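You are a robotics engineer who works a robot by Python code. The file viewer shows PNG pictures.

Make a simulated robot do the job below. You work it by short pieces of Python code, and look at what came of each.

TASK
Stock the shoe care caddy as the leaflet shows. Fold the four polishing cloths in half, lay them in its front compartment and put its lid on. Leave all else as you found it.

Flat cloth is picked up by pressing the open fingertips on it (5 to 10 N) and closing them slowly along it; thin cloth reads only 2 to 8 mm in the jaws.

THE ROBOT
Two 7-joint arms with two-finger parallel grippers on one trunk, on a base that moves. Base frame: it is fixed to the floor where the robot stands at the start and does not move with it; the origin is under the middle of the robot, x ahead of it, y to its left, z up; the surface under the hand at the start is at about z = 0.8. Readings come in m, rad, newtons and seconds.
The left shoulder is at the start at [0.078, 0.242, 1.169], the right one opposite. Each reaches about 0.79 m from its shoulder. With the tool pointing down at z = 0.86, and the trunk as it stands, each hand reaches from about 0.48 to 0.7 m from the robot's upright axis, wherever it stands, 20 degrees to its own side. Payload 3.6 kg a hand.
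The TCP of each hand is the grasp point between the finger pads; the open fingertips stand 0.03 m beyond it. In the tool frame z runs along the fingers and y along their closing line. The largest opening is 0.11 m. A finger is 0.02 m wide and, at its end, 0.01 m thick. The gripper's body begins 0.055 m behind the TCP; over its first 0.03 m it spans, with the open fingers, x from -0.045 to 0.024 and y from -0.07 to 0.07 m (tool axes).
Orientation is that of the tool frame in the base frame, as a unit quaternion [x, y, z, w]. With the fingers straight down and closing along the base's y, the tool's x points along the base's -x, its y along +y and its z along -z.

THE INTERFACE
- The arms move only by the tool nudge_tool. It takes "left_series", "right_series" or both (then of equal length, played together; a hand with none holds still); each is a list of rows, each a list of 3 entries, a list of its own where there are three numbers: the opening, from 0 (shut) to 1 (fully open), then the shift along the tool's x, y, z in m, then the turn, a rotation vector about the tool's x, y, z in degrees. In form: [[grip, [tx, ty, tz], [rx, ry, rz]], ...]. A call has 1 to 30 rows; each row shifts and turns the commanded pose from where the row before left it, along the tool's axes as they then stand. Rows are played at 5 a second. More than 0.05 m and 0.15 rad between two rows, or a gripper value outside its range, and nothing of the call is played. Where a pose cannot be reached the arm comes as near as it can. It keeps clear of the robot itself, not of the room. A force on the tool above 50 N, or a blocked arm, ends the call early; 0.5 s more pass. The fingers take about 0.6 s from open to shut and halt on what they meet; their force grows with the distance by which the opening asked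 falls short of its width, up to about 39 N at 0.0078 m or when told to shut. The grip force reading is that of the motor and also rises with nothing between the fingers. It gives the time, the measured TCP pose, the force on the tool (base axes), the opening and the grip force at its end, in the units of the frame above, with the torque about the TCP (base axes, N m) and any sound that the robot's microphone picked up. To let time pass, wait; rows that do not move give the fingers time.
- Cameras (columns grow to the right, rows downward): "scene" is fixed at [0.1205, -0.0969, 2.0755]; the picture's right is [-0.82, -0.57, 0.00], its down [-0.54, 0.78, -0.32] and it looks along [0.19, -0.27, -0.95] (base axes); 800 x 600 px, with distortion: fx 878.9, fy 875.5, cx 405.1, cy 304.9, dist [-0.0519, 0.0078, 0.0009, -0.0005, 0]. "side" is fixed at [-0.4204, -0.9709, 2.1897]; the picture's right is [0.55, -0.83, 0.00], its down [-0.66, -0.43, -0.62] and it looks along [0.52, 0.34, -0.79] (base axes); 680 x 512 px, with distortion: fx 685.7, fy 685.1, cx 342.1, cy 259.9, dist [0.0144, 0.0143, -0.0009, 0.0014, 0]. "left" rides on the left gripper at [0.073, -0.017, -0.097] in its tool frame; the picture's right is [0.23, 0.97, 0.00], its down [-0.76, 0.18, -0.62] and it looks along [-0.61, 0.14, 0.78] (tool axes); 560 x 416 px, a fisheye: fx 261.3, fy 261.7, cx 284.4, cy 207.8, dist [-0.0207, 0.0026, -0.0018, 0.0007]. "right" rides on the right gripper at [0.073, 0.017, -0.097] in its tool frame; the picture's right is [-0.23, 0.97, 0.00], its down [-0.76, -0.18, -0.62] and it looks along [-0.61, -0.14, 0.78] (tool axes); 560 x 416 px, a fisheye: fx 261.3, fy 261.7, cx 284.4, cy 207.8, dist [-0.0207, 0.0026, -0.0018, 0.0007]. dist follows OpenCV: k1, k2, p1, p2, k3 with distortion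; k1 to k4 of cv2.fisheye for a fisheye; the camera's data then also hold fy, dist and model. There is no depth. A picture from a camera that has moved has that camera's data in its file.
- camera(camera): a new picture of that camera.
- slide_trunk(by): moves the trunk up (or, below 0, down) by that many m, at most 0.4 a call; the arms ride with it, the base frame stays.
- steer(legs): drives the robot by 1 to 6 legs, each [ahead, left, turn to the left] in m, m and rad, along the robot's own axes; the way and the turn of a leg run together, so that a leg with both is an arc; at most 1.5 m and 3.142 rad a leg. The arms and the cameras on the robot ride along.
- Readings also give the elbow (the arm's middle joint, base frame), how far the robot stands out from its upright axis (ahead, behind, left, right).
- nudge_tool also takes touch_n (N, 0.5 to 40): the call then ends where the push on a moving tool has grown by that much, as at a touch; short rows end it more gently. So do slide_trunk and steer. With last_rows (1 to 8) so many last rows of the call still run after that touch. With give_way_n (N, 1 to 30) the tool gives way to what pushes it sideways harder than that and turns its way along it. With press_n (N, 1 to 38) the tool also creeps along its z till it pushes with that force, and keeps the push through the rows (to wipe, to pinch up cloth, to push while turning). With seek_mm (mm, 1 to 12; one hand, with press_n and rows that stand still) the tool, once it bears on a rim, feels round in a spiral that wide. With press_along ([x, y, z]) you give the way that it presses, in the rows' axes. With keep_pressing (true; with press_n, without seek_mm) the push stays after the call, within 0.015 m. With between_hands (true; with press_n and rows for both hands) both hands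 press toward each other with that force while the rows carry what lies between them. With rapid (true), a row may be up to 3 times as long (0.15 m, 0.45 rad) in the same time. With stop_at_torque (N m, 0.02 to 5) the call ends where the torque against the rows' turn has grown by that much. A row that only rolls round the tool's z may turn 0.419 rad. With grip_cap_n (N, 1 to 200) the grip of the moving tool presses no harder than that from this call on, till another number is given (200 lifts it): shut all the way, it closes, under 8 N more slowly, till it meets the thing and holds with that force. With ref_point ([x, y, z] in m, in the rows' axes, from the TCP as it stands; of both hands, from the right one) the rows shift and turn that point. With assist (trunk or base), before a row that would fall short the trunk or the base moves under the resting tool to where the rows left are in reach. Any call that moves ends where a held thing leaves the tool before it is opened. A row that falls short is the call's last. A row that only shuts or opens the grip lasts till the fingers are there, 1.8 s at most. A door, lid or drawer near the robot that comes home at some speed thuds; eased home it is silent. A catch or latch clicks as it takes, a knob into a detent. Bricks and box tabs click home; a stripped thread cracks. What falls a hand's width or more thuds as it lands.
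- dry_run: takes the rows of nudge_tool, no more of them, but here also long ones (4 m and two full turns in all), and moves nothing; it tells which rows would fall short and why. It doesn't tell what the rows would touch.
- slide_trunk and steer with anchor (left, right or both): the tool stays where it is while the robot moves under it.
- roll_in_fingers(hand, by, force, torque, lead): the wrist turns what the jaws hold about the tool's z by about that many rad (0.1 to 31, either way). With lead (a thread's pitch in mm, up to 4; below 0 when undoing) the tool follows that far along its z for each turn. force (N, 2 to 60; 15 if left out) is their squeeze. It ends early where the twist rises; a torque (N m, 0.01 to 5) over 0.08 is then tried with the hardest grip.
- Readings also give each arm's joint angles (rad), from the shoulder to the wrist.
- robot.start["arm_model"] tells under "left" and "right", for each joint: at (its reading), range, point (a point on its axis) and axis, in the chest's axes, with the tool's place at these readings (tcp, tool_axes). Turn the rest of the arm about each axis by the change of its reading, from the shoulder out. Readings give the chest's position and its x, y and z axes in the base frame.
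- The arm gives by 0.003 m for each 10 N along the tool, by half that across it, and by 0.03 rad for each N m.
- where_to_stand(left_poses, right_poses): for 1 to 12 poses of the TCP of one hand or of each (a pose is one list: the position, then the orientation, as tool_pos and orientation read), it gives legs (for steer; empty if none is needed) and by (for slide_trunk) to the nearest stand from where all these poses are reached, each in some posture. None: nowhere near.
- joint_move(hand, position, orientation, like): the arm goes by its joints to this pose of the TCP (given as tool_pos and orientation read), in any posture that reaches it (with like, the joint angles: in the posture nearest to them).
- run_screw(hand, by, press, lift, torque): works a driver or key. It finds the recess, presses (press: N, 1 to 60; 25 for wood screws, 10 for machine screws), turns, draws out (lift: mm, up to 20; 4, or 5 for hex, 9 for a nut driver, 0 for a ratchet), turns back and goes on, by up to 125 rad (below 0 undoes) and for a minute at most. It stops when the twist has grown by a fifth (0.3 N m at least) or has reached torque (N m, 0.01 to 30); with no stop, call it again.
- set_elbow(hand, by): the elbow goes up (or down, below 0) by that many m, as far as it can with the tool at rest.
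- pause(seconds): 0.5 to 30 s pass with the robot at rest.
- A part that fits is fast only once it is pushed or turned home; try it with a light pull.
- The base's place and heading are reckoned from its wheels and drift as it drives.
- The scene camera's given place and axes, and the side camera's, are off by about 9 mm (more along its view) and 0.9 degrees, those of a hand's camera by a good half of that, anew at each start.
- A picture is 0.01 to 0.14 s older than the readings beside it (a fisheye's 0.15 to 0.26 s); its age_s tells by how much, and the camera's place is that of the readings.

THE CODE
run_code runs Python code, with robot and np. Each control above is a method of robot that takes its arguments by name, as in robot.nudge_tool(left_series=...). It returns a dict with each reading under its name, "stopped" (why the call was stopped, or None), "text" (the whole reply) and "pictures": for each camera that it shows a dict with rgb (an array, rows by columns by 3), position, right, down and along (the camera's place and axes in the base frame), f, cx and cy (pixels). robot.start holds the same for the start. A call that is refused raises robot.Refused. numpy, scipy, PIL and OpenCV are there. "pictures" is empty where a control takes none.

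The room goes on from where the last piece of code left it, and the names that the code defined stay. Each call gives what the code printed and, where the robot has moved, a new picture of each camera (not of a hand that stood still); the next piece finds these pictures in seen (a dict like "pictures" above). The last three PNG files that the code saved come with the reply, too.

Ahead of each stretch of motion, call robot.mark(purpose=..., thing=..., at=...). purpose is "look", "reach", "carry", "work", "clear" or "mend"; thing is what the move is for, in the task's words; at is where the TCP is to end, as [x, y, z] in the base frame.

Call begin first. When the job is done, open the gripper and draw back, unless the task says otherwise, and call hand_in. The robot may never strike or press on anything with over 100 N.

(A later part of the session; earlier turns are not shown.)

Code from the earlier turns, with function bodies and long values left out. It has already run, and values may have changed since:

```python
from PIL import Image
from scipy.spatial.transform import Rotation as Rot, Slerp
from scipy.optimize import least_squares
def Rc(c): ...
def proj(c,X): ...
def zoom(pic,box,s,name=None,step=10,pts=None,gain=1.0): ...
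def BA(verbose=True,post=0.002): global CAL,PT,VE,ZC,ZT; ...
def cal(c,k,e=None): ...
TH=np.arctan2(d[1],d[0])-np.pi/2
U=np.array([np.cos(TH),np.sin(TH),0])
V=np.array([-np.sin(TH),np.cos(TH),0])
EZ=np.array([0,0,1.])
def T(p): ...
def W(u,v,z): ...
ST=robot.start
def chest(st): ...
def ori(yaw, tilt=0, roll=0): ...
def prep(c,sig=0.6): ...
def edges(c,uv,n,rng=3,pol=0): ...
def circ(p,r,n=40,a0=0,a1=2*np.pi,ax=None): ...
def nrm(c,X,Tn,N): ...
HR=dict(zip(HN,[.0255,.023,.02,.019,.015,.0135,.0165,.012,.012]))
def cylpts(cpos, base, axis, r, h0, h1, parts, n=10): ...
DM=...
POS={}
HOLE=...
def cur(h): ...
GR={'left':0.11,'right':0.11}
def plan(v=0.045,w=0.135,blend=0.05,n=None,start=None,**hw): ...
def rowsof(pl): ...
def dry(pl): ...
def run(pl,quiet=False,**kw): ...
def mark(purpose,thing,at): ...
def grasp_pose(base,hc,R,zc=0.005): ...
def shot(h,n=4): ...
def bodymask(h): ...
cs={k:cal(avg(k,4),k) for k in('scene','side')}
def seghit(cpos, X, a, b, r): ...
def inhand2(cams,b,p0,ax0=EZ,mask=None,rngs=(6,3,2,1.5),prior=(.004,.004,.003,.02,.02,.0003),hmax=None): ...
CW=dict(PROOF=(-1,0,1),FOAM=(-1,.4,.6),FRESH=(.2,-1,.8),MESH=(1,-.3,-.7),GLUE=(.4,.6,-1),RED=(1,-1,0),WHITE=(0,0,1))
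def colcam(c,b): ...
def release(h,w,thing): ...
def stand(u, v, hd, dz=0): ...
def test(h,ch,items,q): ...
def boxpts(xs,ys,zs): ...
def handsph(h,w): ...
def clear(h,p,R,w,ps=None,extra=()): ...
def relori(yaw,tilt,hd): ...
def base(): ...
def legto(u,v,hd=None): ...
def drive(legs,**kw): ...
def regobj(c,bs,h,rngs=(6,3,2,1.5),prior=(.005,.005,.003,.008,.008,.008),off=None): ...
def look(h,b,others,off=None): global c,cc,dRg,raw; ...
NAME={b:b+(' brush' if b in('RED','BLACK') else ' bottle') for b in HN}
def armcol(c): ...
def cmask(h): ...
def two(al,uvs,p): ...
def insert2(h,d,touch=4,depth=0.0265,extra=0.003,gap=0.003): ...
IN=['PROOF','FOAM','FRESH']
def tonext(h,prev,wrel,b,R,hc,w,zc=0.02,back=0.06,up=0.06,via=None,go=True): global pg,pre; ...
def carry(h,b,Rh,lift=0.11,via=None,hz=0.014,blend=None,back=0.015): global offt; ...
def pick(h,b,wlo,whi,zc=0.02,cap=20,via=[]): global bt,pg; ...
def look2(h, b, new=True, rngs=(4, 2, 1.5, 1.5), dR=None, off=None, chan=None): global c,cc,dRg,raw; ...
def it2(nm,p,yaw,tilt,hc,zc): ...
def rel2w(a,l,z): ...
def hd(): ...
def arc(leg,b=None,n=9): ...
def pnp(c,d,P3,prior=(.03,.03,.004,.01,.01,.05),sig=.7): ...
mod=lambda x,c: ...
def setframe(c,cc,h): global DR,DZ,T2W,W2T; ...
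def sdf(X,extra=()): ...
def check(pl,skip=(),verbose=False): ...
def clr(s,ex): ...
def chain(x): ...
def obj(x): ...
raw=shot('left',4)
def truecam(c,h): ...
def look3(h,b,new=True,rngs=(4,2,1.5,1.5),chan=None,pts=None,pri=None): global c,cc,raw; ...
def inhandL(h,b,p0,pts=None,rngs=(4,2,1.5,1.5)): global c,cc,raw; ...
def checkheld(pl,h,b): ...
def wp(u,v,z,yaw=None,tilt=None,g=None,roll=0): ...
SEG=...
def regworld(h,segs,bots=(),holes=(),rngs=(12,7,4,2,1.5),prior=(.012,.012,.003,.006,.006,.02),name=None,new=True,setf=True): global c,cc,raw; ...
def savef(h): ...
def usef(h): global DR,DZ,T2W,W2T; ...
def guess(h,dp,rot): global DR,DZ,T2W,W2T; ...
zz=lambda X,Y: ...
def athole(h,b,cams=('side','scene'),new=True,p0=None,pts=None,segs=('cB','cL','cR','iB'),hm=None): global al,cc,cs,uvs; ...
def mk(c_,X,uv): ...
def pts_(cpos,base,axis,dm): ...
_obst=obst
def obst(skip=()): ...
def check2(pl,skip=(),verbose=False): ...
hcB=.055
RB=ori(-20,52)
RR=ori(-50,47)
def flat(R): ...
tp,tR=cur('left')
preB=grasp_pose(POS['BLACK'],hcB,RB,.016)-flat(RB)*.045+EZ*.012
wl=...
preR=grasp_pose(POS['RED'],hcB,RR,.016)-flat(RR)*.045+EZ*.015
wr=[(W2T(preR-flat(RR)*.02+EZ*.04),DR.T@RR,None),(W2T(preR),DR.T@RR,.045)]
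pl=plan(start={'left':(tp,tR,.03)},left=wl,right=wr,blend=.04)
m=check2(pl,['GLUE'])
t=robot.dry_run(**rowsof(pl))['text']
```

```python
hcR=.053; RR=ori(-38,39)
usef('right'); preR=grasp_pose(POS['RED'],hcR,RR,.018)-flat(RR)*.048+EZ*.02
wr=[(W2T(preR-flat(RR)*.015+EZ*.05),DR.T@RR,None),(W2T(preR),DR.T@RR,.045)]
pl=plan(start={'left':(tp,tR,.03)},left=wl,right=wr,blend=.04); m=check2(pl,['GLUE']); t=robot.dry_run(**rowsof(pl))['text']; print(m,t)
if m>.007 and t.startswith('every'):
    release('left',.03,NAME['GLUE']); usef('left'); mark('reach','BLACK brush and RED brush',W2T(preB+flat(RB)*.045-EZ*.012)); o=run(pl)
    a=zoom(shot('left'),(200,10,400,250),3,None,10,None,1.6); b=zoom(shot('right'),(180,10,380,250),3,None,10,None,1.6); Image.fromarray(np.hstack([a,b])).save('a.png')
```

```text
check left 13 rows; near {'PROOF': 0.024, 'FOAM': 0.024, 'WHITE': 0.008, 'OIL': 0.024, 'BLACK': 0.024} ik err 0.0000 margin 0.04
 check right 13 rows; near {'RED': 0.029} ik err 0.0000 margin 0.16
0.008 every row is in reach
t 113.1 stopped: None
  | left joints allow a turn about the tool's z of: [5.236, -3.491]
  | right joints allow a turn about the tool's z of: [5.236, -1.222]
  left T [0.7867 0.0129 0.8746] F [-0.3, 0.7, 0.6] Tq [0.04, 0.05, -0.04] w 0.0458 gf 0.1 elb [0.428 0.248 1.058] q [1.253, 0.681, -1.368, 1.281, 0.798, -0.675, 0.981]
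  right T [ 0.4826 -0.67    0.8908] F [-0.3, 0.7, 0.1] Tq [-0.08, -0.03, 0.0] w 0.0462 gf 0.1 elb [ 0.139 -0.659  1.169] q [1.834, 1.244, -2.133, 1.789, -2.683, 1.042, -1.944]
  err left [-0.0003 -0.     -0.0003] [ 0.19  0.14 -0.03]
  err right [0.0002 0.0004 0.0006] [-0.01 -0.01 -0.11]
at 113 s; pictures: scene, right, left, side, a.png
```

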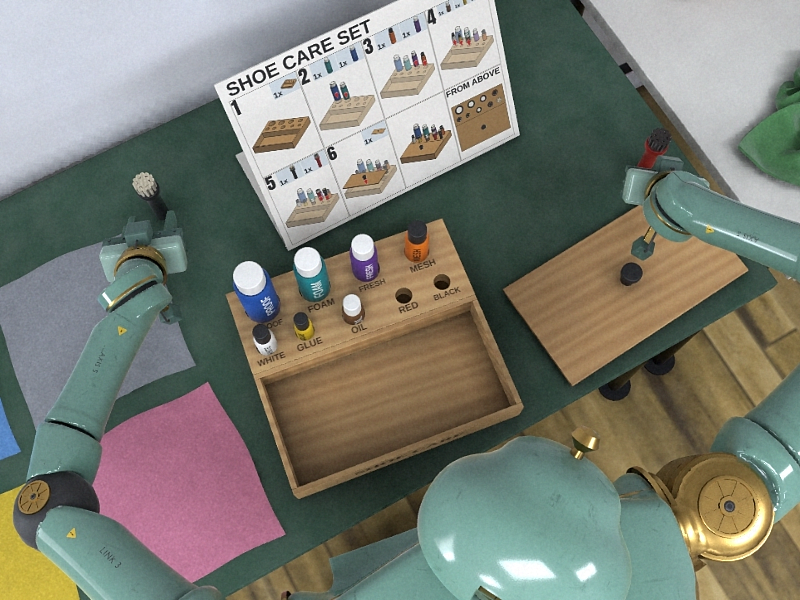

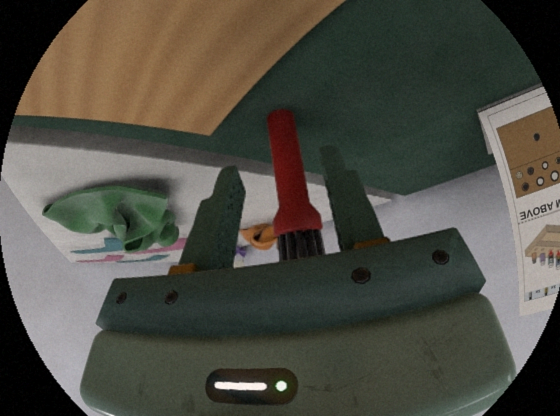

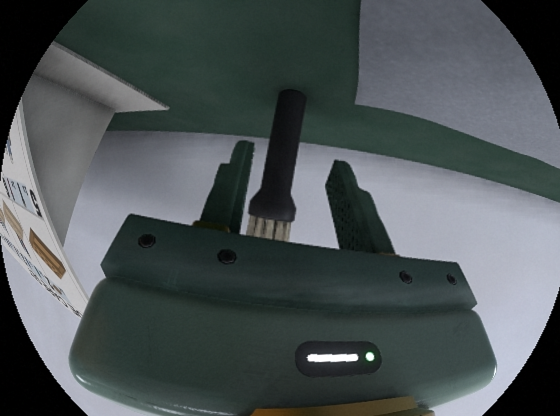

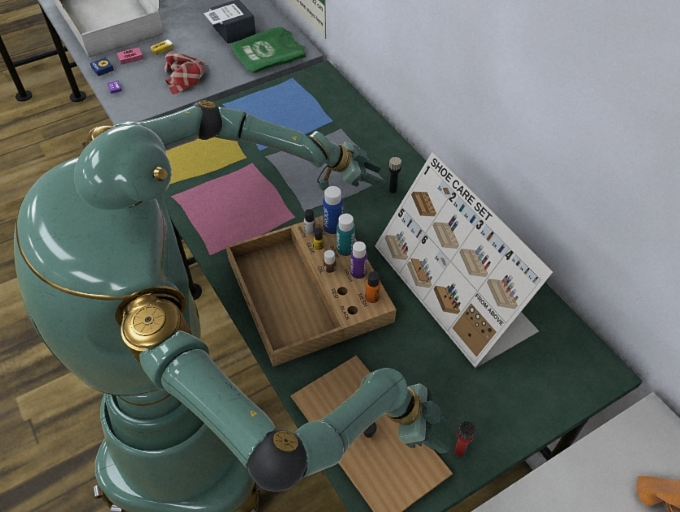

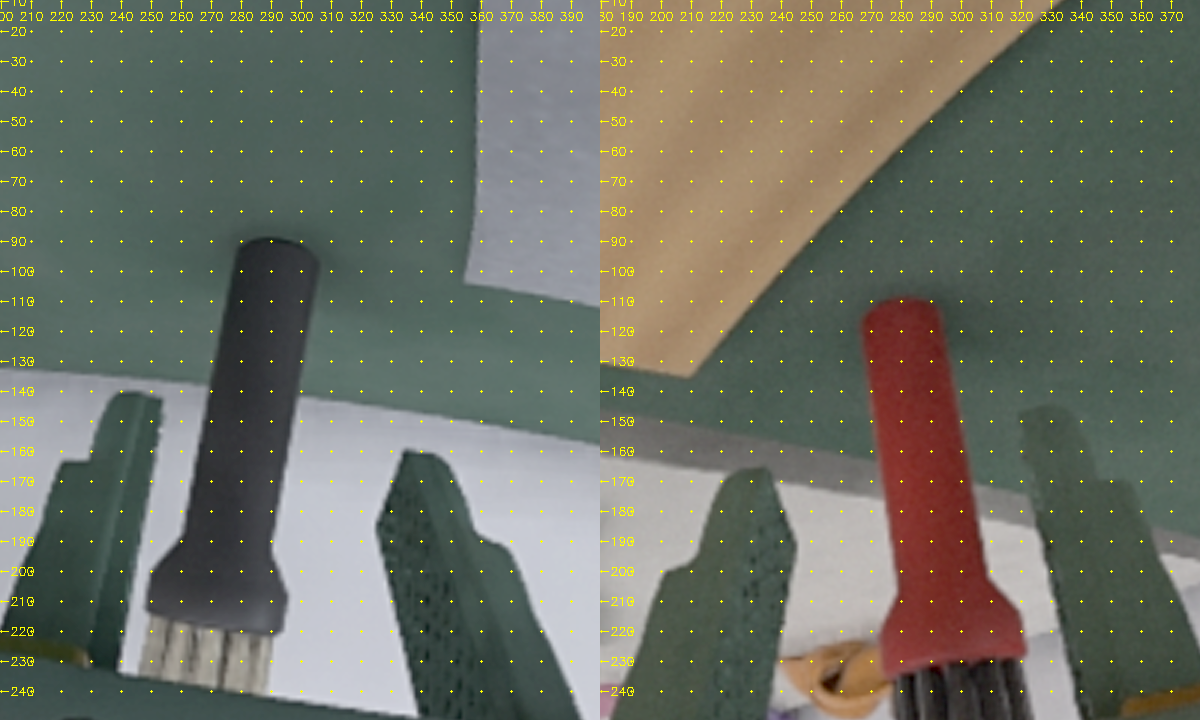

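```python
def brushpts(cpos,base,axis,dm):
    a=[cylpts(cpos,base,axis,dm[0],0,0.074,'sb',18),cylpts(cpos,base,axis,dm[2],dm[1]-.009,dm[1]+.002,'s',3),cylpts(cpos,base,axis,dm[2],0,dm[1],'n',8)]
    return [np.vstack([q[i] for q in a]) for i in range(3)]
BP={}; ims=[]
for h,b,segs in(('left','BLACK',['foot','tabB','lfL']),('right','RED',['lid1','lid2','lfB','lfR','tabB'])):
    usef(h); DM[b]=np.array([.0108,.094,.0148,.113]); regworld(h,segs,[b],rngs=(7,4,2,1.5),prior=(.005,.005,.003,.012,.012,.008)); savef(h)
    d0=DM[b].copy(); DM[b]=np.array([.011,.094,.017,.113])
    x=look3(h,b,new=False,pts=brushpts,pri=[.003,.003,.001,.0003,.004,.001,.001]); BP[b]=(x[:3].copy(),x[3:].copy()); DM[b]=np.array([.011,.094,.017,.113]); ims.append(np.array(Image.open('a.png')))
Image.fromarray(np.hstack([i[:700,100:620] for i in ims])).save('a.png')
```

```text
reg left step [-0.0006  0.0013 -0.0018] [-0.32 -1.28  0.42] med 0.13 91
  true-told TCP [0.0031 0.0176 0.0028] DR [ 0.5  -0.88  1.66] true base [ 0.0518 -0.1047]
  BLACK [ 0.0006 -0.0002 -0.0003] [0.0107 0.0932 0.0166 0.113 ] [0.0014 0.0011 0.0008] 0.13
 reg right step [ 0.0007 -0.0005 -0.0048] [-0.58  0.25 -0.06] med 0.26 103
  true-told TCP [ 0.012   0.0081 -0.0067] DR [-1.24  0.32  1.3 ] true base [ 0.0443 -0.1028]
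  RED [-0.0003  0.0001 -0.0005] [0.0105 0.0924 0.0163 0.113 ] [0.0005 0.0014 0.001 ] 0.19
at 113 s; pictures: a.png
```

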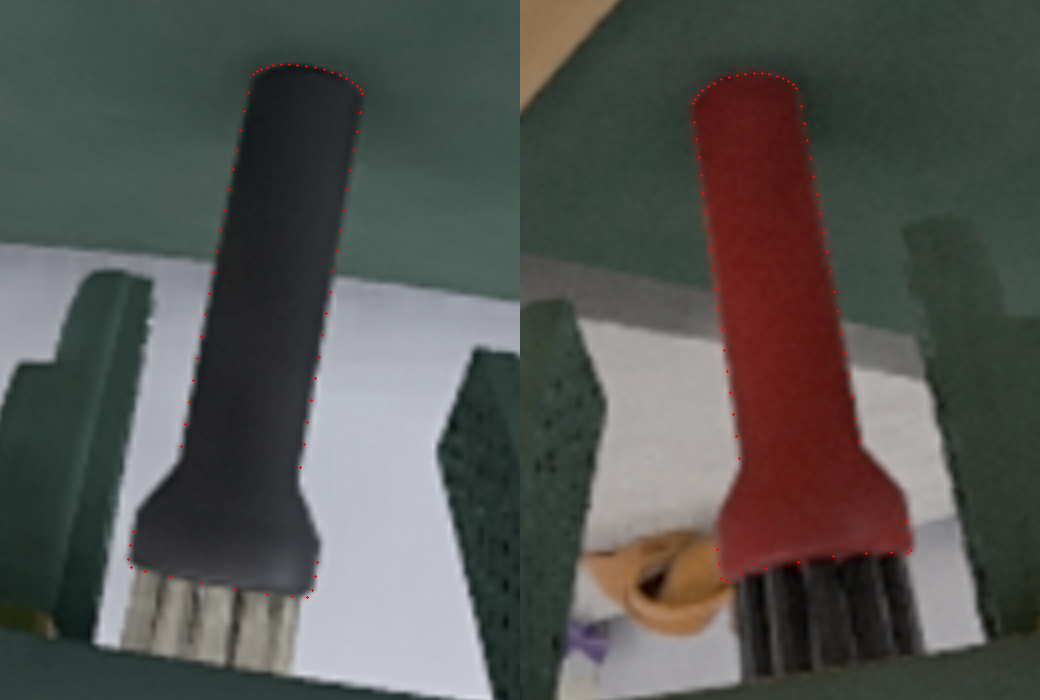

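```python
tg={}; 
for h,b,R,hc_,zc in(('left','BLACK',RB,.052,.016),('right','RED',RR,.051,.018)):
    usef(h); tg[h]=(W2T(grasp_pose(BP[b][0],hc_,R,zc)),DR.T@R); tp=cur(h)[0]; print(h,'lateral',(tg[h][0]-tp)@tg[h][1][:,1])
def latfirst(h):
    tp=cur(h)[0]; p,R=tg[h]; y=R[:,1]; d=p-tp; return [(tp+y*(d@y)+.35*(d-y*(d@y)),R,None),(p,R,None)]
pl=plan(v=.02,left=latfirst('left'),right=latfirst('right'))
for h in pl: pl[h]+=[(*tg[h],GR[h]),(*tg[h],0.)]
o=run(pl,grip_cap_n=20)
HELD={}; ims=[]
for h,b in(('left','BLACK'),('right','RED')):
    usef(h); DM[b]=np.array([.0106,.093,.0165,.113]); p,ax=inhandL(h,b,BP[b][0],pts=lambda cp,ba,ax,dm:cylpts(cp,ba,ax,dm[0],0,.05,'sb',20)); tp,tR=cur(h)
    print(b,T(p-BP[b][0]),T(ax),'tool',(DR@tR).T@(p-T2W(tp)),'kin',(DR@tR).T@(BP[b][0]-T2W(tp))); HELD[h]=((DR@tR).T@(BP[b][0]-T2W(tp)),(DR@tR).T@EZ); ims.append(np.array(Image.open('a.png')))
Image.fromarray(np.hstack([i[:700,100:620] for i in ims])).save('a.png')
```

```text
left lateral -0.0016009442922610068
right lateral -0.0004129164318831433
t 115.8 stopped: None
  | left joints allow a turn about the tool's z of: [5.236, -4.712]
  | right joints allow a turn about the tool's z of: [5.585, -1.222]
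  left T [ 0.8296 -0.0059  0.8587] F [-0.2, 0.4, 0.6] Tq [0.06, 0.06, -0.03] w 0.021 gf 18.5 elb [0.452 0.19  1.064] q [1.339, 0.492, -1.477, 0.911, 1.033, -0.504, 0.707]
  right T [ 0.5179 -0.7001  0.8711] F [-0.6, 0.1, 0.1] Tq [-0.01, -0.06, 0.05] w 0.021 gf 17.8 elb [ 0.175 -0.649  1.165] q [1.791, 1.126, -2.152, 1.539, -2.519, 0.859, -1.976]
  err left [-0.      0.0002  0.    ] [-0.07  0.12 -0.1 ]
  err right [-0.0008 -0.0004 -0.0004] [0.02 0.14 0.36]
 ddm [-0.0001  0.      0.      0.    ] sd [0.0023 0.0017 0.0013 0.0205 0.0148] e 0.16
BLACK [ 0.0015 -0.0001  0.0008] [-0.0912  0.0339  0.9953] tool [0.0394 0.0004 0.0488] kin [0.0409 0.     0.0481]
 ddm [-0.  0.  0.  0.] sd [0.0008 0.0023 0.0018 0.005  0.0141] e 0.13
RED [-0.0011 -0.0005 -0.0005] [ 0.0044 -0.0098  0.9999] tool [ 0.0322 -0.0002  0.0576] kin [0.0315 0.0009 0.0575]
at 116 s; pictures: scene, right, left, side, a.png
```

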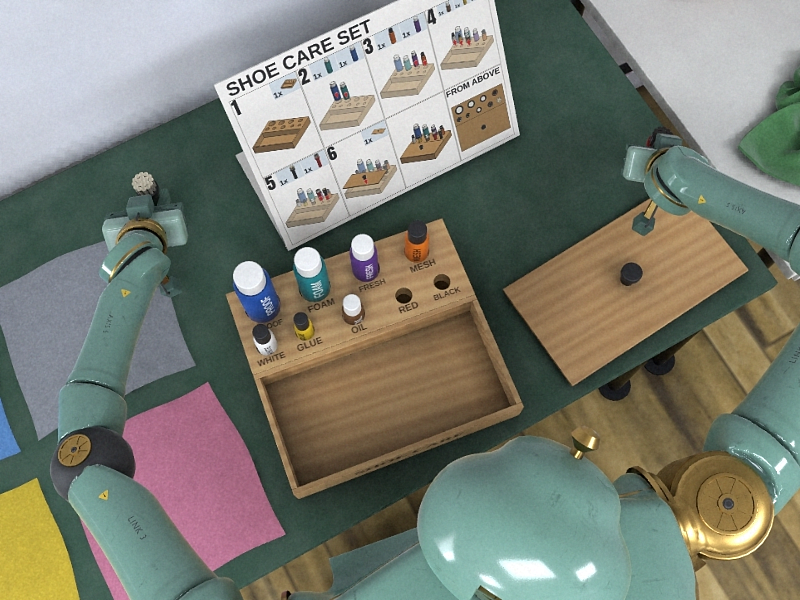

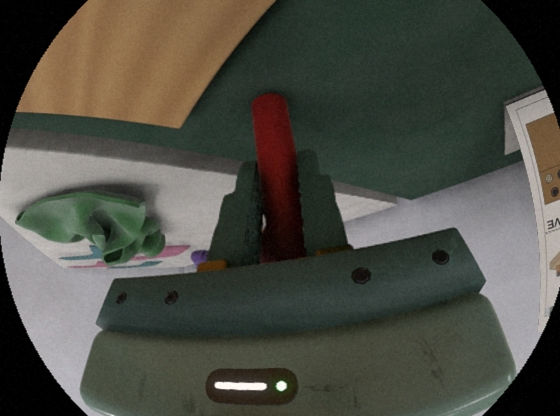

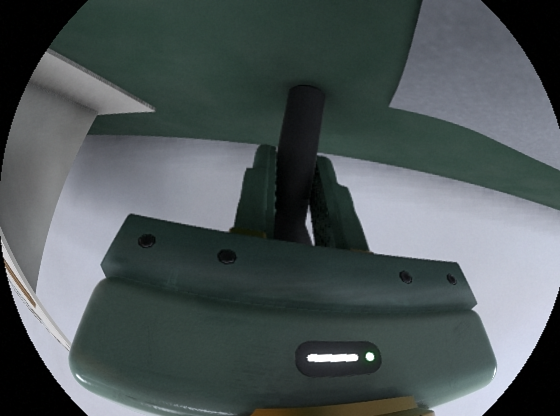

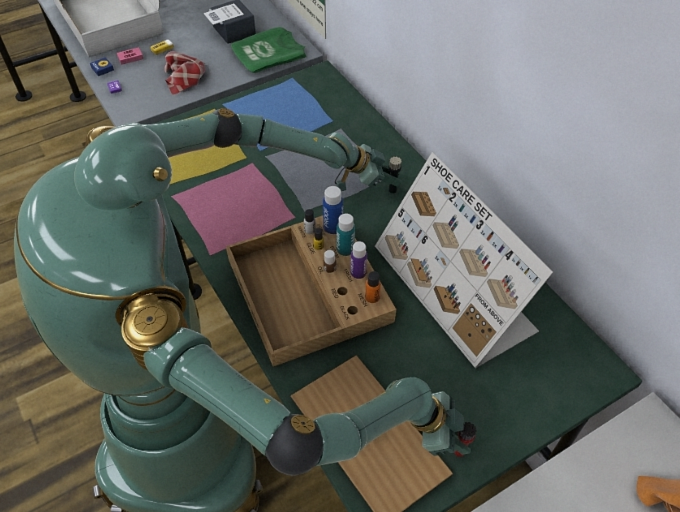

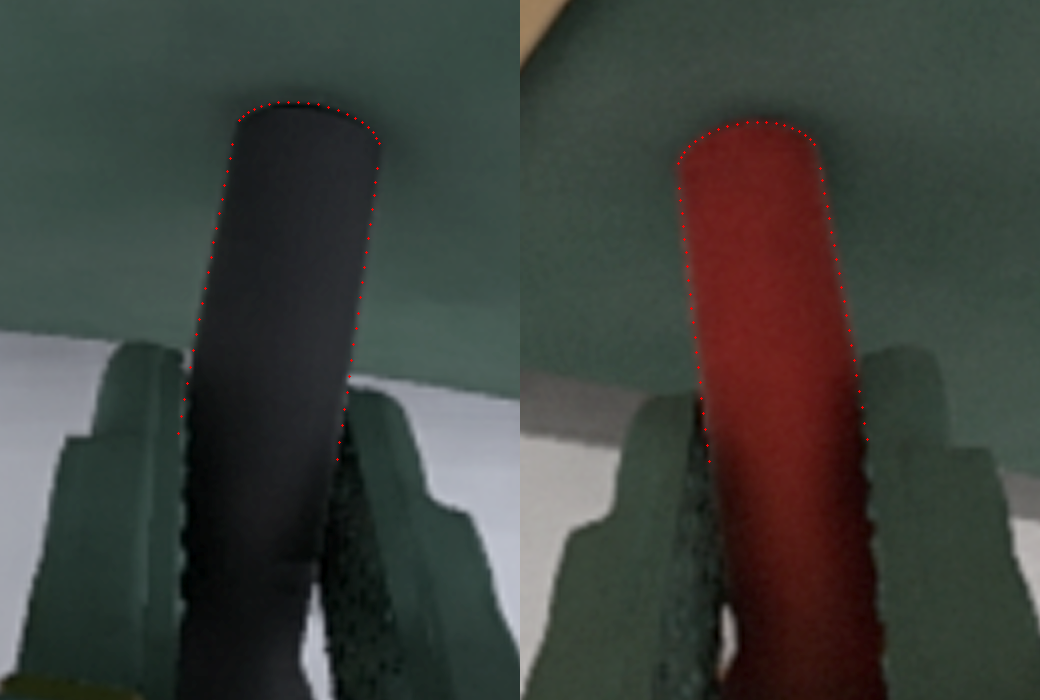

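```python
usef('left'); offt,AXT=HELD['left']
# the frame as it was measured at the caddy's holes
Rh=ori(-22,52); hovw=HOLE['BLACK']+EZ*.016-Rh@offt; tp,tR=cur('left')
pl=plan(left=[(tp+W(-.02,0,.12),tR,None),wp(.70,-.04,1.075),wp(.55,-.20,1.065),(W2T(hovw+W(-.008,0.004,.06)),DR.T@Rh,None),(W2T(hovw),DR.T@Rh,None)],blend=[.06,.07,.07,.035])
m=min(check(pl,['BLACK']),checkheld(pl,'left','BLACK')); t=robot.dry_run(**rowsof(pl))['text']; print(t)
CW['BLACK']=(1,0,0)
if m>.01 and t.startswith('every'):
    mark('carry',NAME['BLACK'],W2T(hovw-EZ*.042)); o=run(pl); athole('left','BLACK',hm=.04)
```

```text
check left 17 rows; near {'MESH': 0.022} ik err 0.0000 margin 0.36
 held near {'PROOF': 0.037, 'FOAM': 0.033, 'FRESH': 0.03, 'MESH': 0.028, 'caddy': np.float64(0.016)}
every row is in reach
t 119.7 stopped: None
  | left joints allow a turn about the tool's z of: [5.585, -1.571]
  left T [ 0.4911 -0.3133  0.9301] F [-0.3, 0.2, 0.5] Tq [0.09, 0.07, -0.01] w 0.0208 gf 18.5 elb [0.451 0.019 1.09 ] q [1.482, -0.056, -1.751, 1.723, 0.958, -1.819, 2.274]
  err left [ 0.0004 -0.0013 -0.0001] [-0.43  0.2   0.16]
 reg left step [-0.0025 -0.0011 -0.0007] [0.07 0.29 0.3 ] med 0.2 60
  true-told TCP [0.0103 0.0087 0.0014] DR [ 0.58 -0.59  1.96] true base [ 0.0484 -0.1076]
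 reg shift [0.0008 0.0008 0.0024] rot [ 0.3   0.8  -0.27] med 0.2 n 75
 true-told [0.0109 0.0089 0.002 ] [0.89 0.21 1.69] expected base [-0.0026 -0.0022  0.015 ] [0.0184 0.0085 0.9998]
 dr -0.0000 sd [0.0018 0.0014 0.0011 0.0203 0.0152 0.0002] e 0.09
1 body [-0.0017 -0.0023  0.0161] [-0.0219  0.0319  0.9992]
 dr 0.0000 sd [0.0002 0.0001 0.0001 0.01   0.0079 0.    ] e 0.10
3 body [-0.0012 -0.0024  0.0156] [0.0078 0.0254 0.9996]
at 120 s; pictures: scene, left, side, a.png
```

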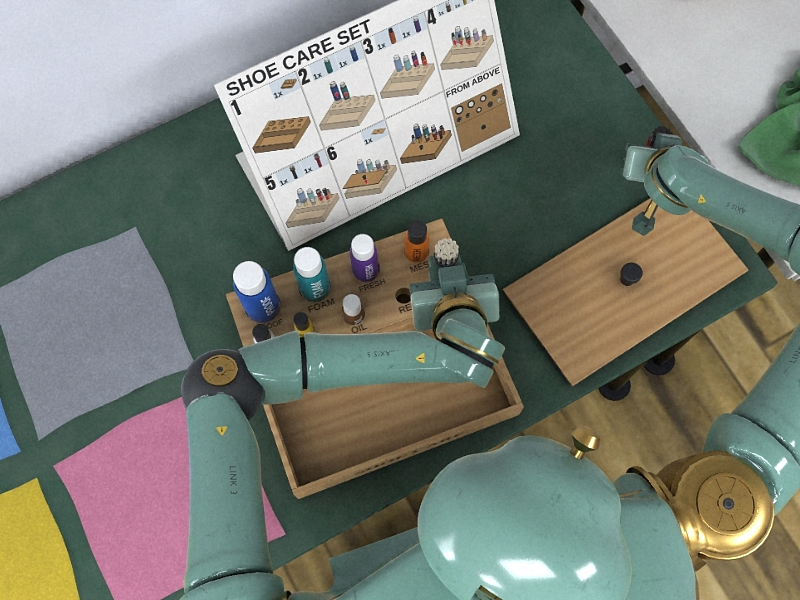

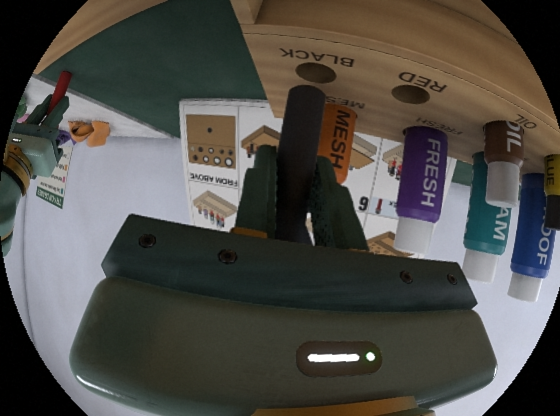

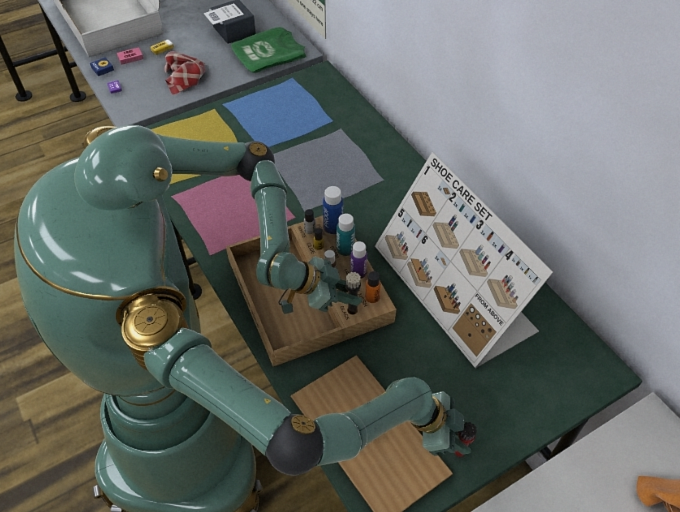

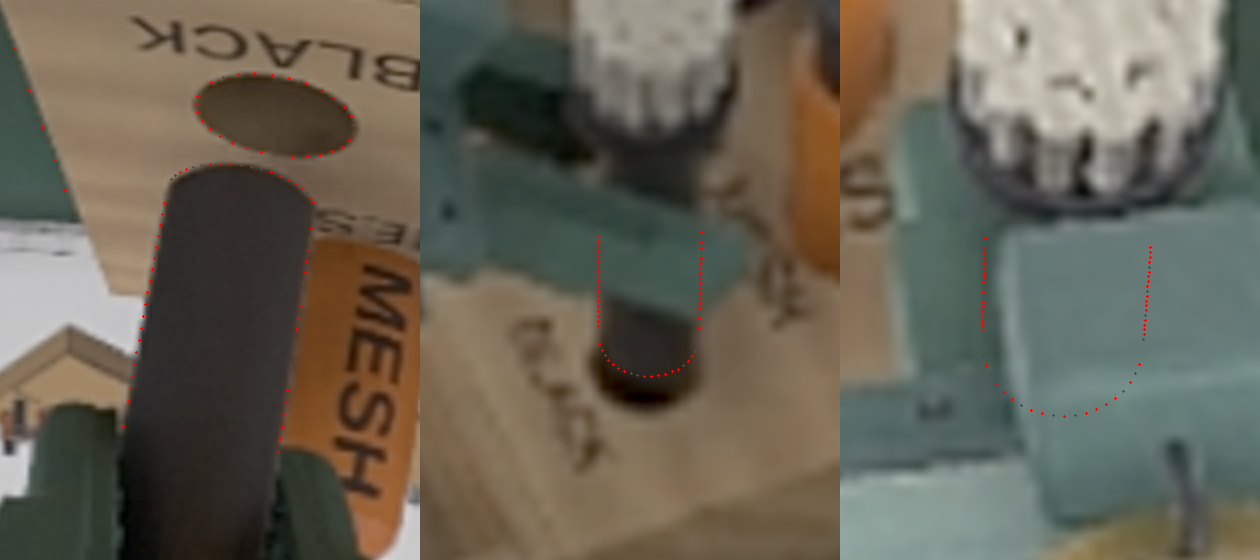

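```python
o=insert2('left',DZ.T@W(-.0012,-.0024,.0156),extra=.002)
```

```text
stage 1 foot err [0.0003 0.0001 0.0003] None
t 123.0 stopped: stopped in row 8 (left hand): the force on the tool changed by as much as was asked; the commanded pose now lies on the row's line, as far along as the tool got
  | left joints allow a turn about the tool's z of: [5.76, -1.571]
  | stopped in row 8 (left hand): the force on the tool changed by as much as was asked; the commanded pose now lies on the row's line, as far along as the tool got
  left T [ 0.492  -0.3107  0.8896] F [0.0, 0.6, 0.5] Tq [0.06, 0.08, -0.05] w 0.0208 gf 18.4 elb [0.445 0.02  1.071] q [1.426, -0.058, -1.822, 1.669, 0.855, -1.738, 2.281]
  err left [-0.0007  0.0001  0.0036] [0. 0. 0.]
 base now -0.0249 from the top
at 123 s; pictures: scene, left, side
```

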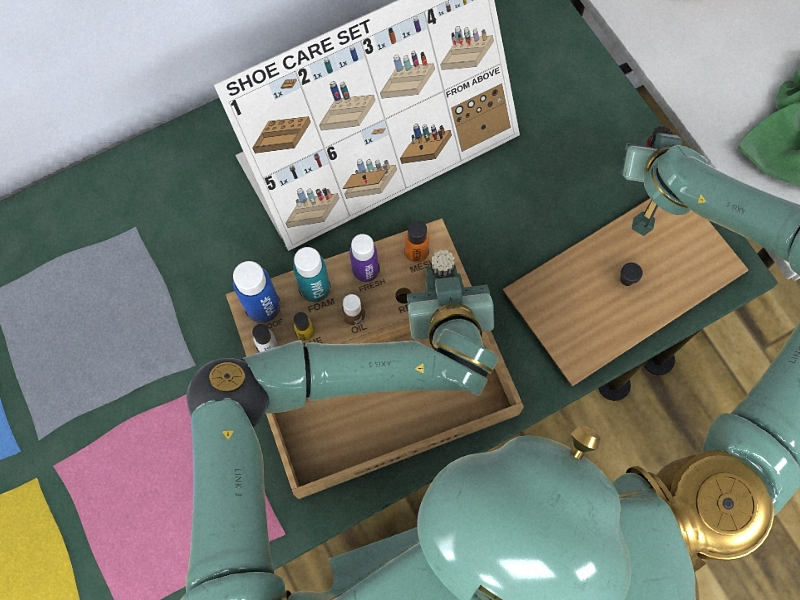

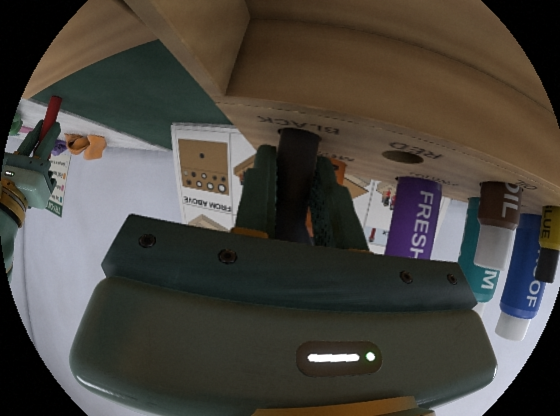

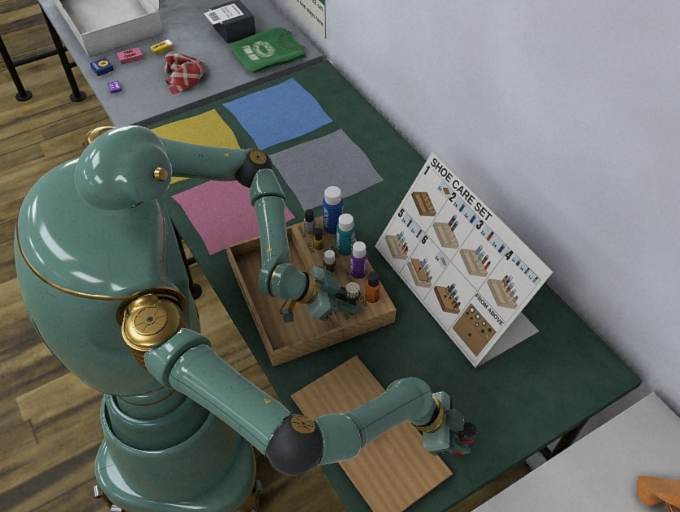

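```python
IN.append('BLACK')
d_=PT['cBL']-PT['cBR']; PHI=np.degrees(np.arctan2(d_@V,d_@U))-90; CU=W(np.cos(np.radians(PHI)),np.sin(np.radians(PHI)),0); CV=np.cross(EZ,CU)
for k in('iFL','iFR','iBL','iBR','cFL','cFR','cBL','cBR','hWHITE','hRED','hBLACK','hPROOF'): print(k,round(PT[k]@CU,4),round(PT[k]@CV,4))
print('PHI',PHI)
def oric(phi,tau=0): return Rot.from_euler('z',TH+np.radians(phi)).as_matrix()@Rot.from_euler('y',-tau,degrees=True).as_matrix()@Rot.from_euler('z',-90,degrees=True).as_matrix()@np.array([[-1,0,0],[0,1,0],[0,0,-1.]])
ch=stand(0,0,0)
for h,sg in(('left',1),('right',-1)):
    print(h); test(h,ch,[('ready',W(.46,sg*.103,1.0),oric(0)),('pinch',W(.46,sg*.103,.83),oric(0)),('far',W(.62,sg*.103,.83),oric(0)),('up',W(.42,sg*.103,1.02),oric(0,15)),('lay0',W(.50,sg*.103,.94),oric(0,30)),('lay1',W(.40,sg*.103,.845),oric(0,30)),('out',W(.38,sg*.103,.93),oric(0,30))],ST[h+'_joint angles'])
```

```text
iFL 0.3459 0.0607
iFR 0.3464 -0.2622
iBL 0.509 0.0626
iBR 0.5091 -0.2617
cFL 0.3385 0.0706
cFR 0.3378 -0.2697
cBL 0.6479 0.0706
cBR 0.6479 -0.2708
hWHITE 0.553 0.0381
hRED 0.5531 -0.1721
hBLACK 0.5533 -0.2321
hPROOF 0.6122 0.0251
PHI -8.084146513236277
left
ready    e 0.0000 mg 0.61 [ 1.93  0.52 -1.74  1.87  2.25 -1.75  0.29] elb [0.36 0.37 1.22] d 0.405
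pinch    e 0.0000 mg 0.77 [ 1.46  0.5  -1.7   1.75  1.77 -1.63  0.21] elb [0.36 0.36 1.09] d 0.431
far      e 0.0000 mg 0.53 [ 1.42  0.13 -1.45  0.79  1.81 -1.68 -0.4 ] elb [0.38 0.25 1.08] d 0.577
up       e 0.0000 mg 0.31 [ 1.88  0.59 -1.6   2.2   2.04 -1.88  0.65] elb [0.35 0.39 1.21] d 0.324
lay0     e 0.0000 mg 0.45 [ 1.57  0.58 -1.61  2.06  1.43 -1.8   0.52] elb [0.35 0.39 1.12] d 0.359
lay1     e 0.0000 mg 0.25 [ 1.28  0.58 -1.74  2.26  1.13 -1.95  0.81] elb [0.33 0.39 1.04] d 0.308
out      e 0.0000 mg 0.06 [ 1.57  0.56 -1.74  2.45  1.5  -2.09  1.04] elb [0.36 0.38 1.12] d 0.258
right
ready    e 0.0000 mg 0.65 [ 1.9   0.53 -1.71  1.87 -2.    1.78 -0.8 ] elb [ 0.36 -0.37  1.21] d 0.404
pinch    e 0.0000 mg 0.68 [ 1.6   0.47 -1.88  1.75 -2.18  1.46 -0.66] elb [ 0.37 -0.36  1.12] d 0.430
far      e 0.0000 mg 0.53 [ 1.55  0.13 -1.8   0.79 -1.96  1.5  -1.33] elb [ 0.39 -0.25  1.11] d 0.576
up       e 0.0000 mg 0.31 [ 2.05  0.58 -1.78  2.21 -2.15  1.68 -0.45] elb [ 0.35 -0.39  1.25] d 0.323
lay0     e 0.0000 mg 0.33 [ 1.96  0.49 -2.05  2.06 -2.53  1.41 -0.22] elb [ 0.36 -0.36  1.22] d 0.358
lay1     e 0.0044 mg 0.00 [ 1.91  0.27 -2.38  2.27 -2.86  1.42  0.35] elb [ 0.39 -0.3   1.2 ] d 0.308
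out      e 0.0000 mg 0.06 [ 2.1   0.35 -2.22  2.46 -2.68  1.52  0.25] elb [ 0.37 -0.33  1.26] d 0.258
at 123 s; pictures: none, as the robot has not moved
```

```python
usef('left'); tp,tR=cur('left')
wl=[(tp-tR[:,2]*.07,tR,.042),wp(.475,-.20,1.02),(W2T(W(.56,.13,1.03)),DZ.T@oric(-10,0),.05)]
guess('right',W(-.002,-.0015,-.004),[-.66,.1,1.33]); savef('right'); offt,AXT=HELD['right']; t2,R2=cur('right')
Rh=ori(-12,39); hovw=HOLE['RED']+EZ*.016-Rh@offt
wr=[(t2+W(-.01,.01,.11),R2,None),wp(.49,-.40,1.045),(W2T(hovw+W(-.012,-0.004,.10)),DR.T@Rh,None),(W2T(hovw),DR.T@Rh,None)]
pl=plan(start={'left':(tp,tR,.042)},left=wl,right=wr,blend=.04); usef('left'); m=check({'left':pl['left']},['BLACK']); usef('right')
m=min(m,check({'right':pl['right']},['RED']),checkheld(pl,'right','RED')); t=robot.dry_run(**rowsof(pl))['text']; print(t,min(np.linalg.norm(a[0]-b[0]) for a,b in zip(pl['left'],pl['right'])))
print({k:v for k,v in clear('right',hovw-EZ*.042,Rh,.036,None,obst(['RED'])).items() if v<.04})
if m>.006 and t.startswith('every'):
    release('left',.042,NAME['BLACK']); mark('carry',NAME['RED'],W2T(hovw-EZ*.042)); o=run(pl); athole('right','RED',hm=.04)
```

```text
check left 16 rows; near {'PROOF': 0.035, 'MESH': 0.035} ik err 0.0000 margin 0.27
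 check right 16 rows; near {'FRESH': 0.028, 'MESH': 0.034, 'OIL': 0.034, 'BLACK': 0.01} ik err 0.0000 margin 0.17
 held near {'FRESH': 0.034, 'BLACK': 0.021, 'caddy': np.float64(0.016)}
every row is in reach 0.3177388301216843
{'FRESH': 0.026, 'MESH': 0.032, 'OIL': 0.024, 'BLACK': 0.003}
t 127.4 stopped: None
  | left joints allow a turn about the tool's z of: [3.491, -3.491]
  | right joints allow a turn about the tool's z of: [4.712, -2.094]
  left T [0.5623 0.1201 1.0279] F [0.2, 0.0, 0.1] Tq [0.0, 0.02, 0.0] w 0.0508 gf 0.1 elb [0.385 0.347 1.176] q [1.728, 1.084, -1.419, 1.892, 2.347, -2.114, -0.044]
  right T [ 0.5115 -0.2552  0.9398] F [-0.3, 0.0, -0.2] Tq [0.0, -0.02, 0.01] w 0.021 gf 17.4 elb [ 0.352 -0.487  1.216] q [1.92, 0.333, -2.053, 2.08, -2.77, 1.574, -1.604]
  err left [ 0.0004  0.0009 -0.0001] [-0.36  0.2  -0.01]
  err right [0.0012 0.0007 0.0002] [ 0.09 -0.09  0.06]
 reg right step [ 0.0046 -0.0029 -0.003 ] [ 0.01  0.01 -0.01] med 0.08 30
  true-told TCP [ 0.006   0.0064 -0.007 ] DR [-0.65  0.11  1.32] true base [ 0.0477 -0.1052]
 reg shift [ 0.0005  0.0005 -0.0011] rot [-0.03 -0.28 -0.44] med 0.07 n 31
 true-told [ 0.0063  0.0061 -0.0077] [-0.68 -0.16  0.88] expected base [ 0.0064 -0.0023  0.0125] [-0.007  -0.0055  1.    ]
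 dr -0.0001 sd [0.0015 0.0015 0.0015 0.009  0.0088 0.0002] e 0.12
1 body [ 0.006  -0.0036  0.0119] [-0.014   0.0008  0.9999]
 dr 0.0001 sd [0.0003 0.0003 0.0003 0.0083 0.008  0.    ] e 0.13
3 body [ 0.0073 -0.0041  0.0109] [-0.0096 -0.0001  1.    ]
at 127 s; pictures: scene, right, left, side, a.png
```

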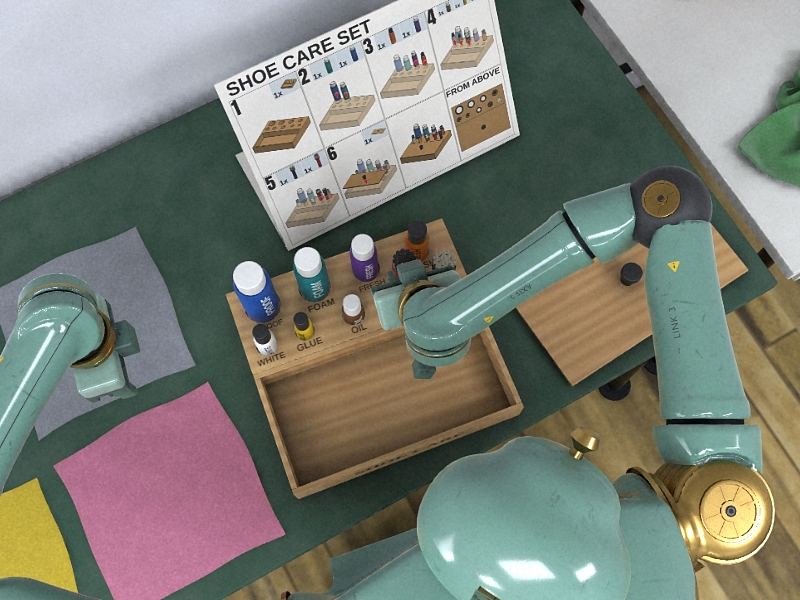

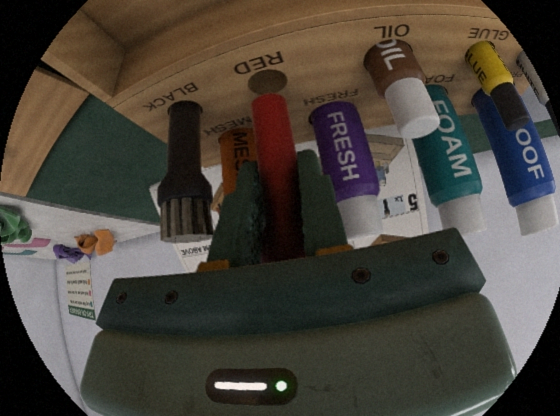

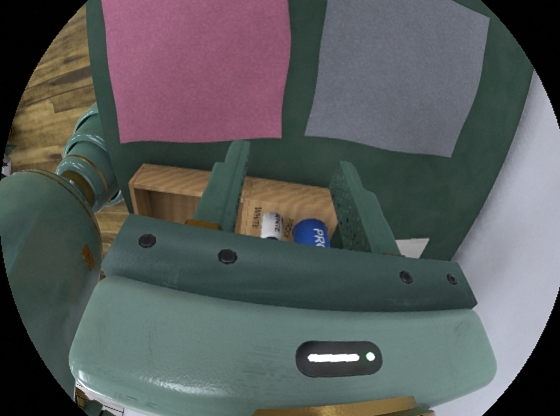

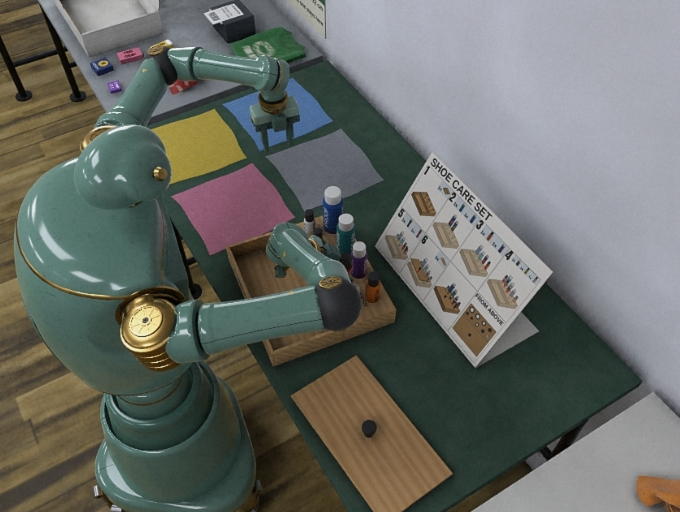

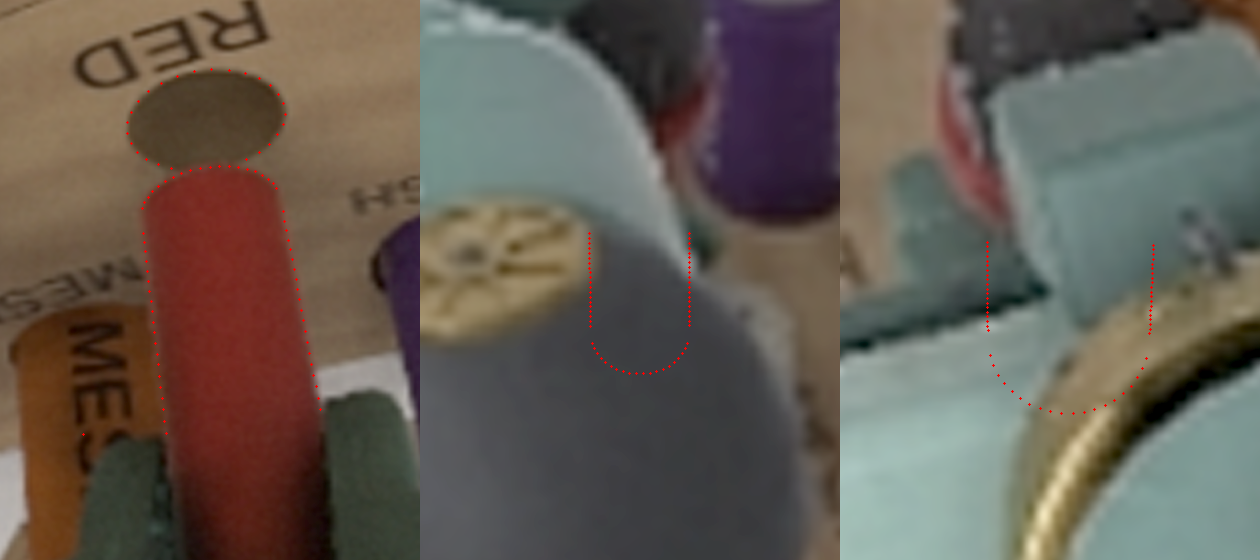

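```python
def C2(s,l,z): return CU*s+CV*l+EZ*z
SEG['iB']=(C2(.5091,.0623,ZC),C2(.5091,-.2619,ZC)); SEG['iR']=(C2(.5091,-.2619,ZC),C2(.346,-.2619,ZC)); SEG['iL']=(C2(.5091,.0623,ZC),C2(.346,.0623,ZC)); SEG['iF']=(C2(.346,.0623,ZC),C2(.346,-.2619,ZC))
def nearrim(q,cp,n=14):
    d=cp-HOLE[q]; a=np.arctan2(d[1],d[0]); return circ(HOLE[q],HR[q],n,a-.9,a+.9)
c=cal(raw,'right'); c0=truecam(c,'right')
Xs=[circ(HOLE['RED'],HR['RED'],30)]+[nearrim(q,c0['position']) for q in('BLACK','OIL','GLUE','FRESH')]; pol=[1]*(30+56)
for s in('iB','iR','cR','cB','lid0','lid1'):
    a,b=SEG[s]; t=np.linspace(0.02,.98,40)[:,None]; d=(b-a)/np.linalg.norm(b-a); Xs.append((a*(1-t)+b*t,np.tile(np.cross(d,EZ),(40,1)),np.tile(d,(40,1))))
X,N,Tn=[np.vstack([q[i] for q in Xs]) for i in range(3)]
def mkc(x):
    cc=dict(c0); dR=Rot.from_rotvec(x[3:]).as_matrix(); cc['position']=c0['position']+x[:3]; cc['right'],cc['down'],cc['along']=Rc(c0)@dR.T; return cc
x=np.zeros(6); prep(c0); vis=np.ones(len(X),bool)
for b in IN: vis&=~seghit(c0['position'],X,HOLE[b]+EZ*.012,HOLE[b]+EZ*(DM[b][3]-.03),DM[b][0]+.002)|(np.arange(len(X))<86)
for rng in(5,3,2,1.5):
    cc=mkc(x); uv,n=nrm(cc,X,Tn,N); e,g=edges(cc,uv,n,rng); e[:86],g[:86]=edges(cc,uv[:86],n[:86],rng,1)
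    ok=(g>3)&vis&bodymask('right')(uv)&(np.hypot(uv[:,0]-c['cx'],uv[:,1]-c['cy'])<272)&~((uv[:,0]>225)&(uv[:,0]<335)&(uv[:,1]>97))
    s=least_squares(lambda x:np.r_[(((proj(mkc(x),X)-e)*n).sum(1))[ok]/.4,x/np.array([.004]*3+[.008]*3)],x,loss='cauchy',x_scale=.001); x=s.x
cc=mkc(x); print(T(x[:3]),np.degrees(x[3:]),np.median(np.abs(s.fun))*.4,ok.sum(),np.sqrt(np.diag(np.linalg.inv(s.jac.T@s.jac)))[:3])
setframe(c,cc,'right'); savef('right'); tp,tR=cur('right'); pe=T2W(tp)+DR@tR@offt; print('expected',T(pe-HOLE['RED']))
p,ax,uvs=inhand2([colcam(cc,'RED')],'RED',pe,mask=cmask('right'),rngs=(3,1.5,1.5),hmax=.04,prior=(.002,.002,.002,.005,.005,.0003)); print(T(p-HOLE['RED']),T(ax))
a=zoom(cc,(0,0,560,200),2.2,None,0,np.vstack([proj(cc,X)[ok],uvs[0]]),1.4); col=[]
for k in('side','scene'):
    q=cs[k]; hp=np.vstack([cylpts(q['position'],p,EZ,.0166,.083,.093,'sb',8)[0],cylpts(q['position'],p,EZ,.0145,.093,.113,'st',10)[0]]); mm=proj(q,p+EZ*.1)[0]
    col.append(zoom(q,(mm[0]-22,mm[1]-18,mm[0]+23,mm[1]+19),14,None,0,proj(q,hp),1.4)[:500,:616])
Image.fromarray(np.vstack([a[:,:1232],np.hstack(col)])).save('a.png')
```

```text
[-0.0047 -0.0002  0.0037] [ 0.0745 -0.0377  0.5555] 0.21230200572557317 185 [0.0002 0.0003 0.0002]
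expected [ 0.0021 -0.0011  0.0162]
 dr -0.0001 sd [0.0012 0.0011 0.0012 0.0054 0.0044 0.0001] e 0.12
[ 0.0016 -0.0024  0.0157] [-0.0042 -0.003   1.    ]
at 127 s; pictures: a.png
```

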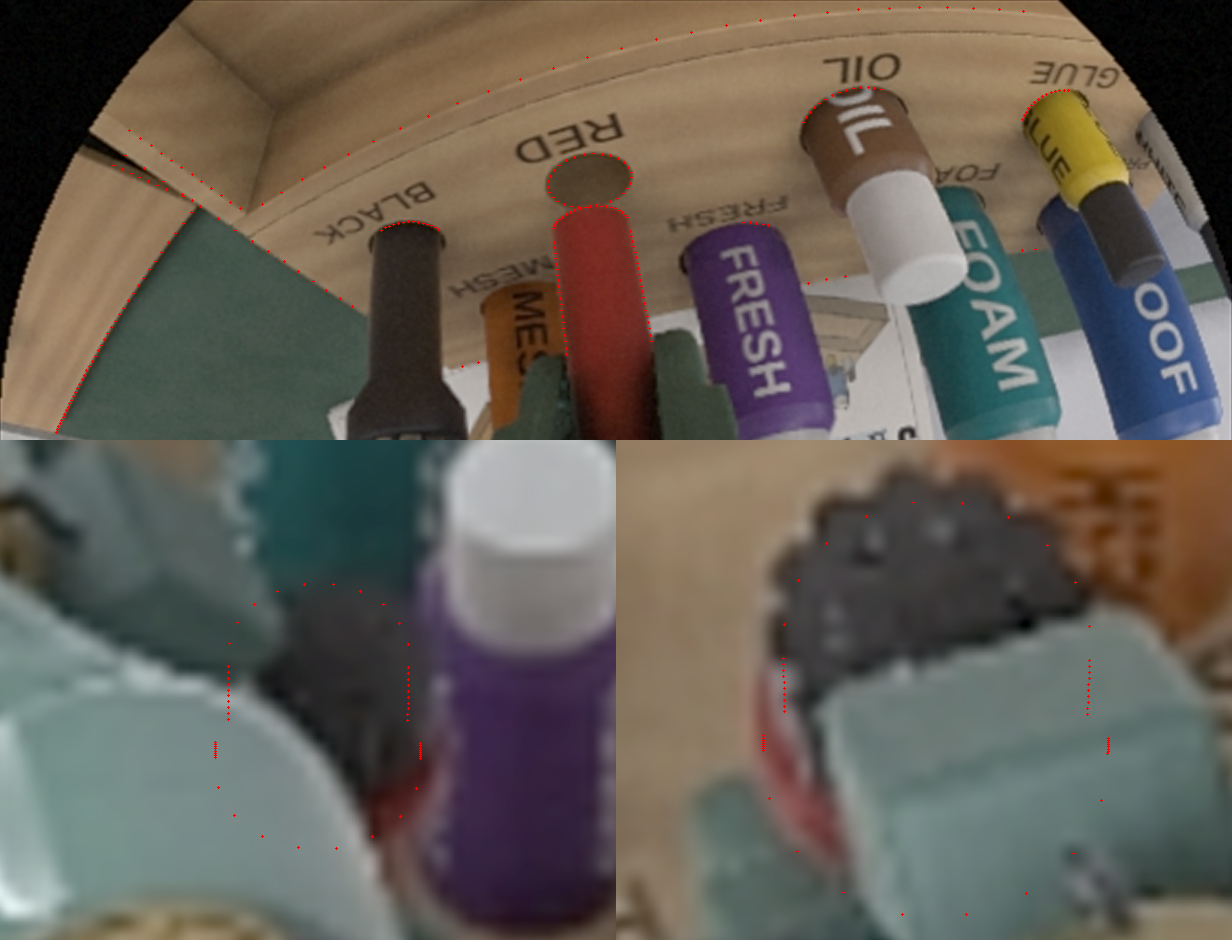

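```python
o=insert2('right',DZ.T@W(.003,-.0026,.0145),extra=.002)
```

```text
stage 1 foot err [-0.0001 -0.0002 -0.0003] None
t 130.7 stopped: stopped in row 8 (right hand): the force on the tool changed by as much as was asked; the commanded pose now lies on the row's line, as far along as the tool got
  | right joints allow a turn about the tool's z of: [4.538, -2.094]
  | stopped in row 8 (right hand): the force on the tool changed by as much as was asked; the commanded pose now lies on the row's line, as far along as the tool got
  right T [ 0.5086 -0.2529  0.9004] F [-0.7, 0.7, -0.2] Tq [-0.01, -0.05, 0.01] w 0.021 gf 17.2 elb [ 0.359 -0.478  1.19 ] q [1.838, 0.3, -2.107, 2.04, -2.859, 1.555, -1.543]
  err right [ 0.0002 -0.0001  0.0036] [0. 0. 0.]
 base now -0.0249 from the top
at 131 s; pictures: scene, right, side
```

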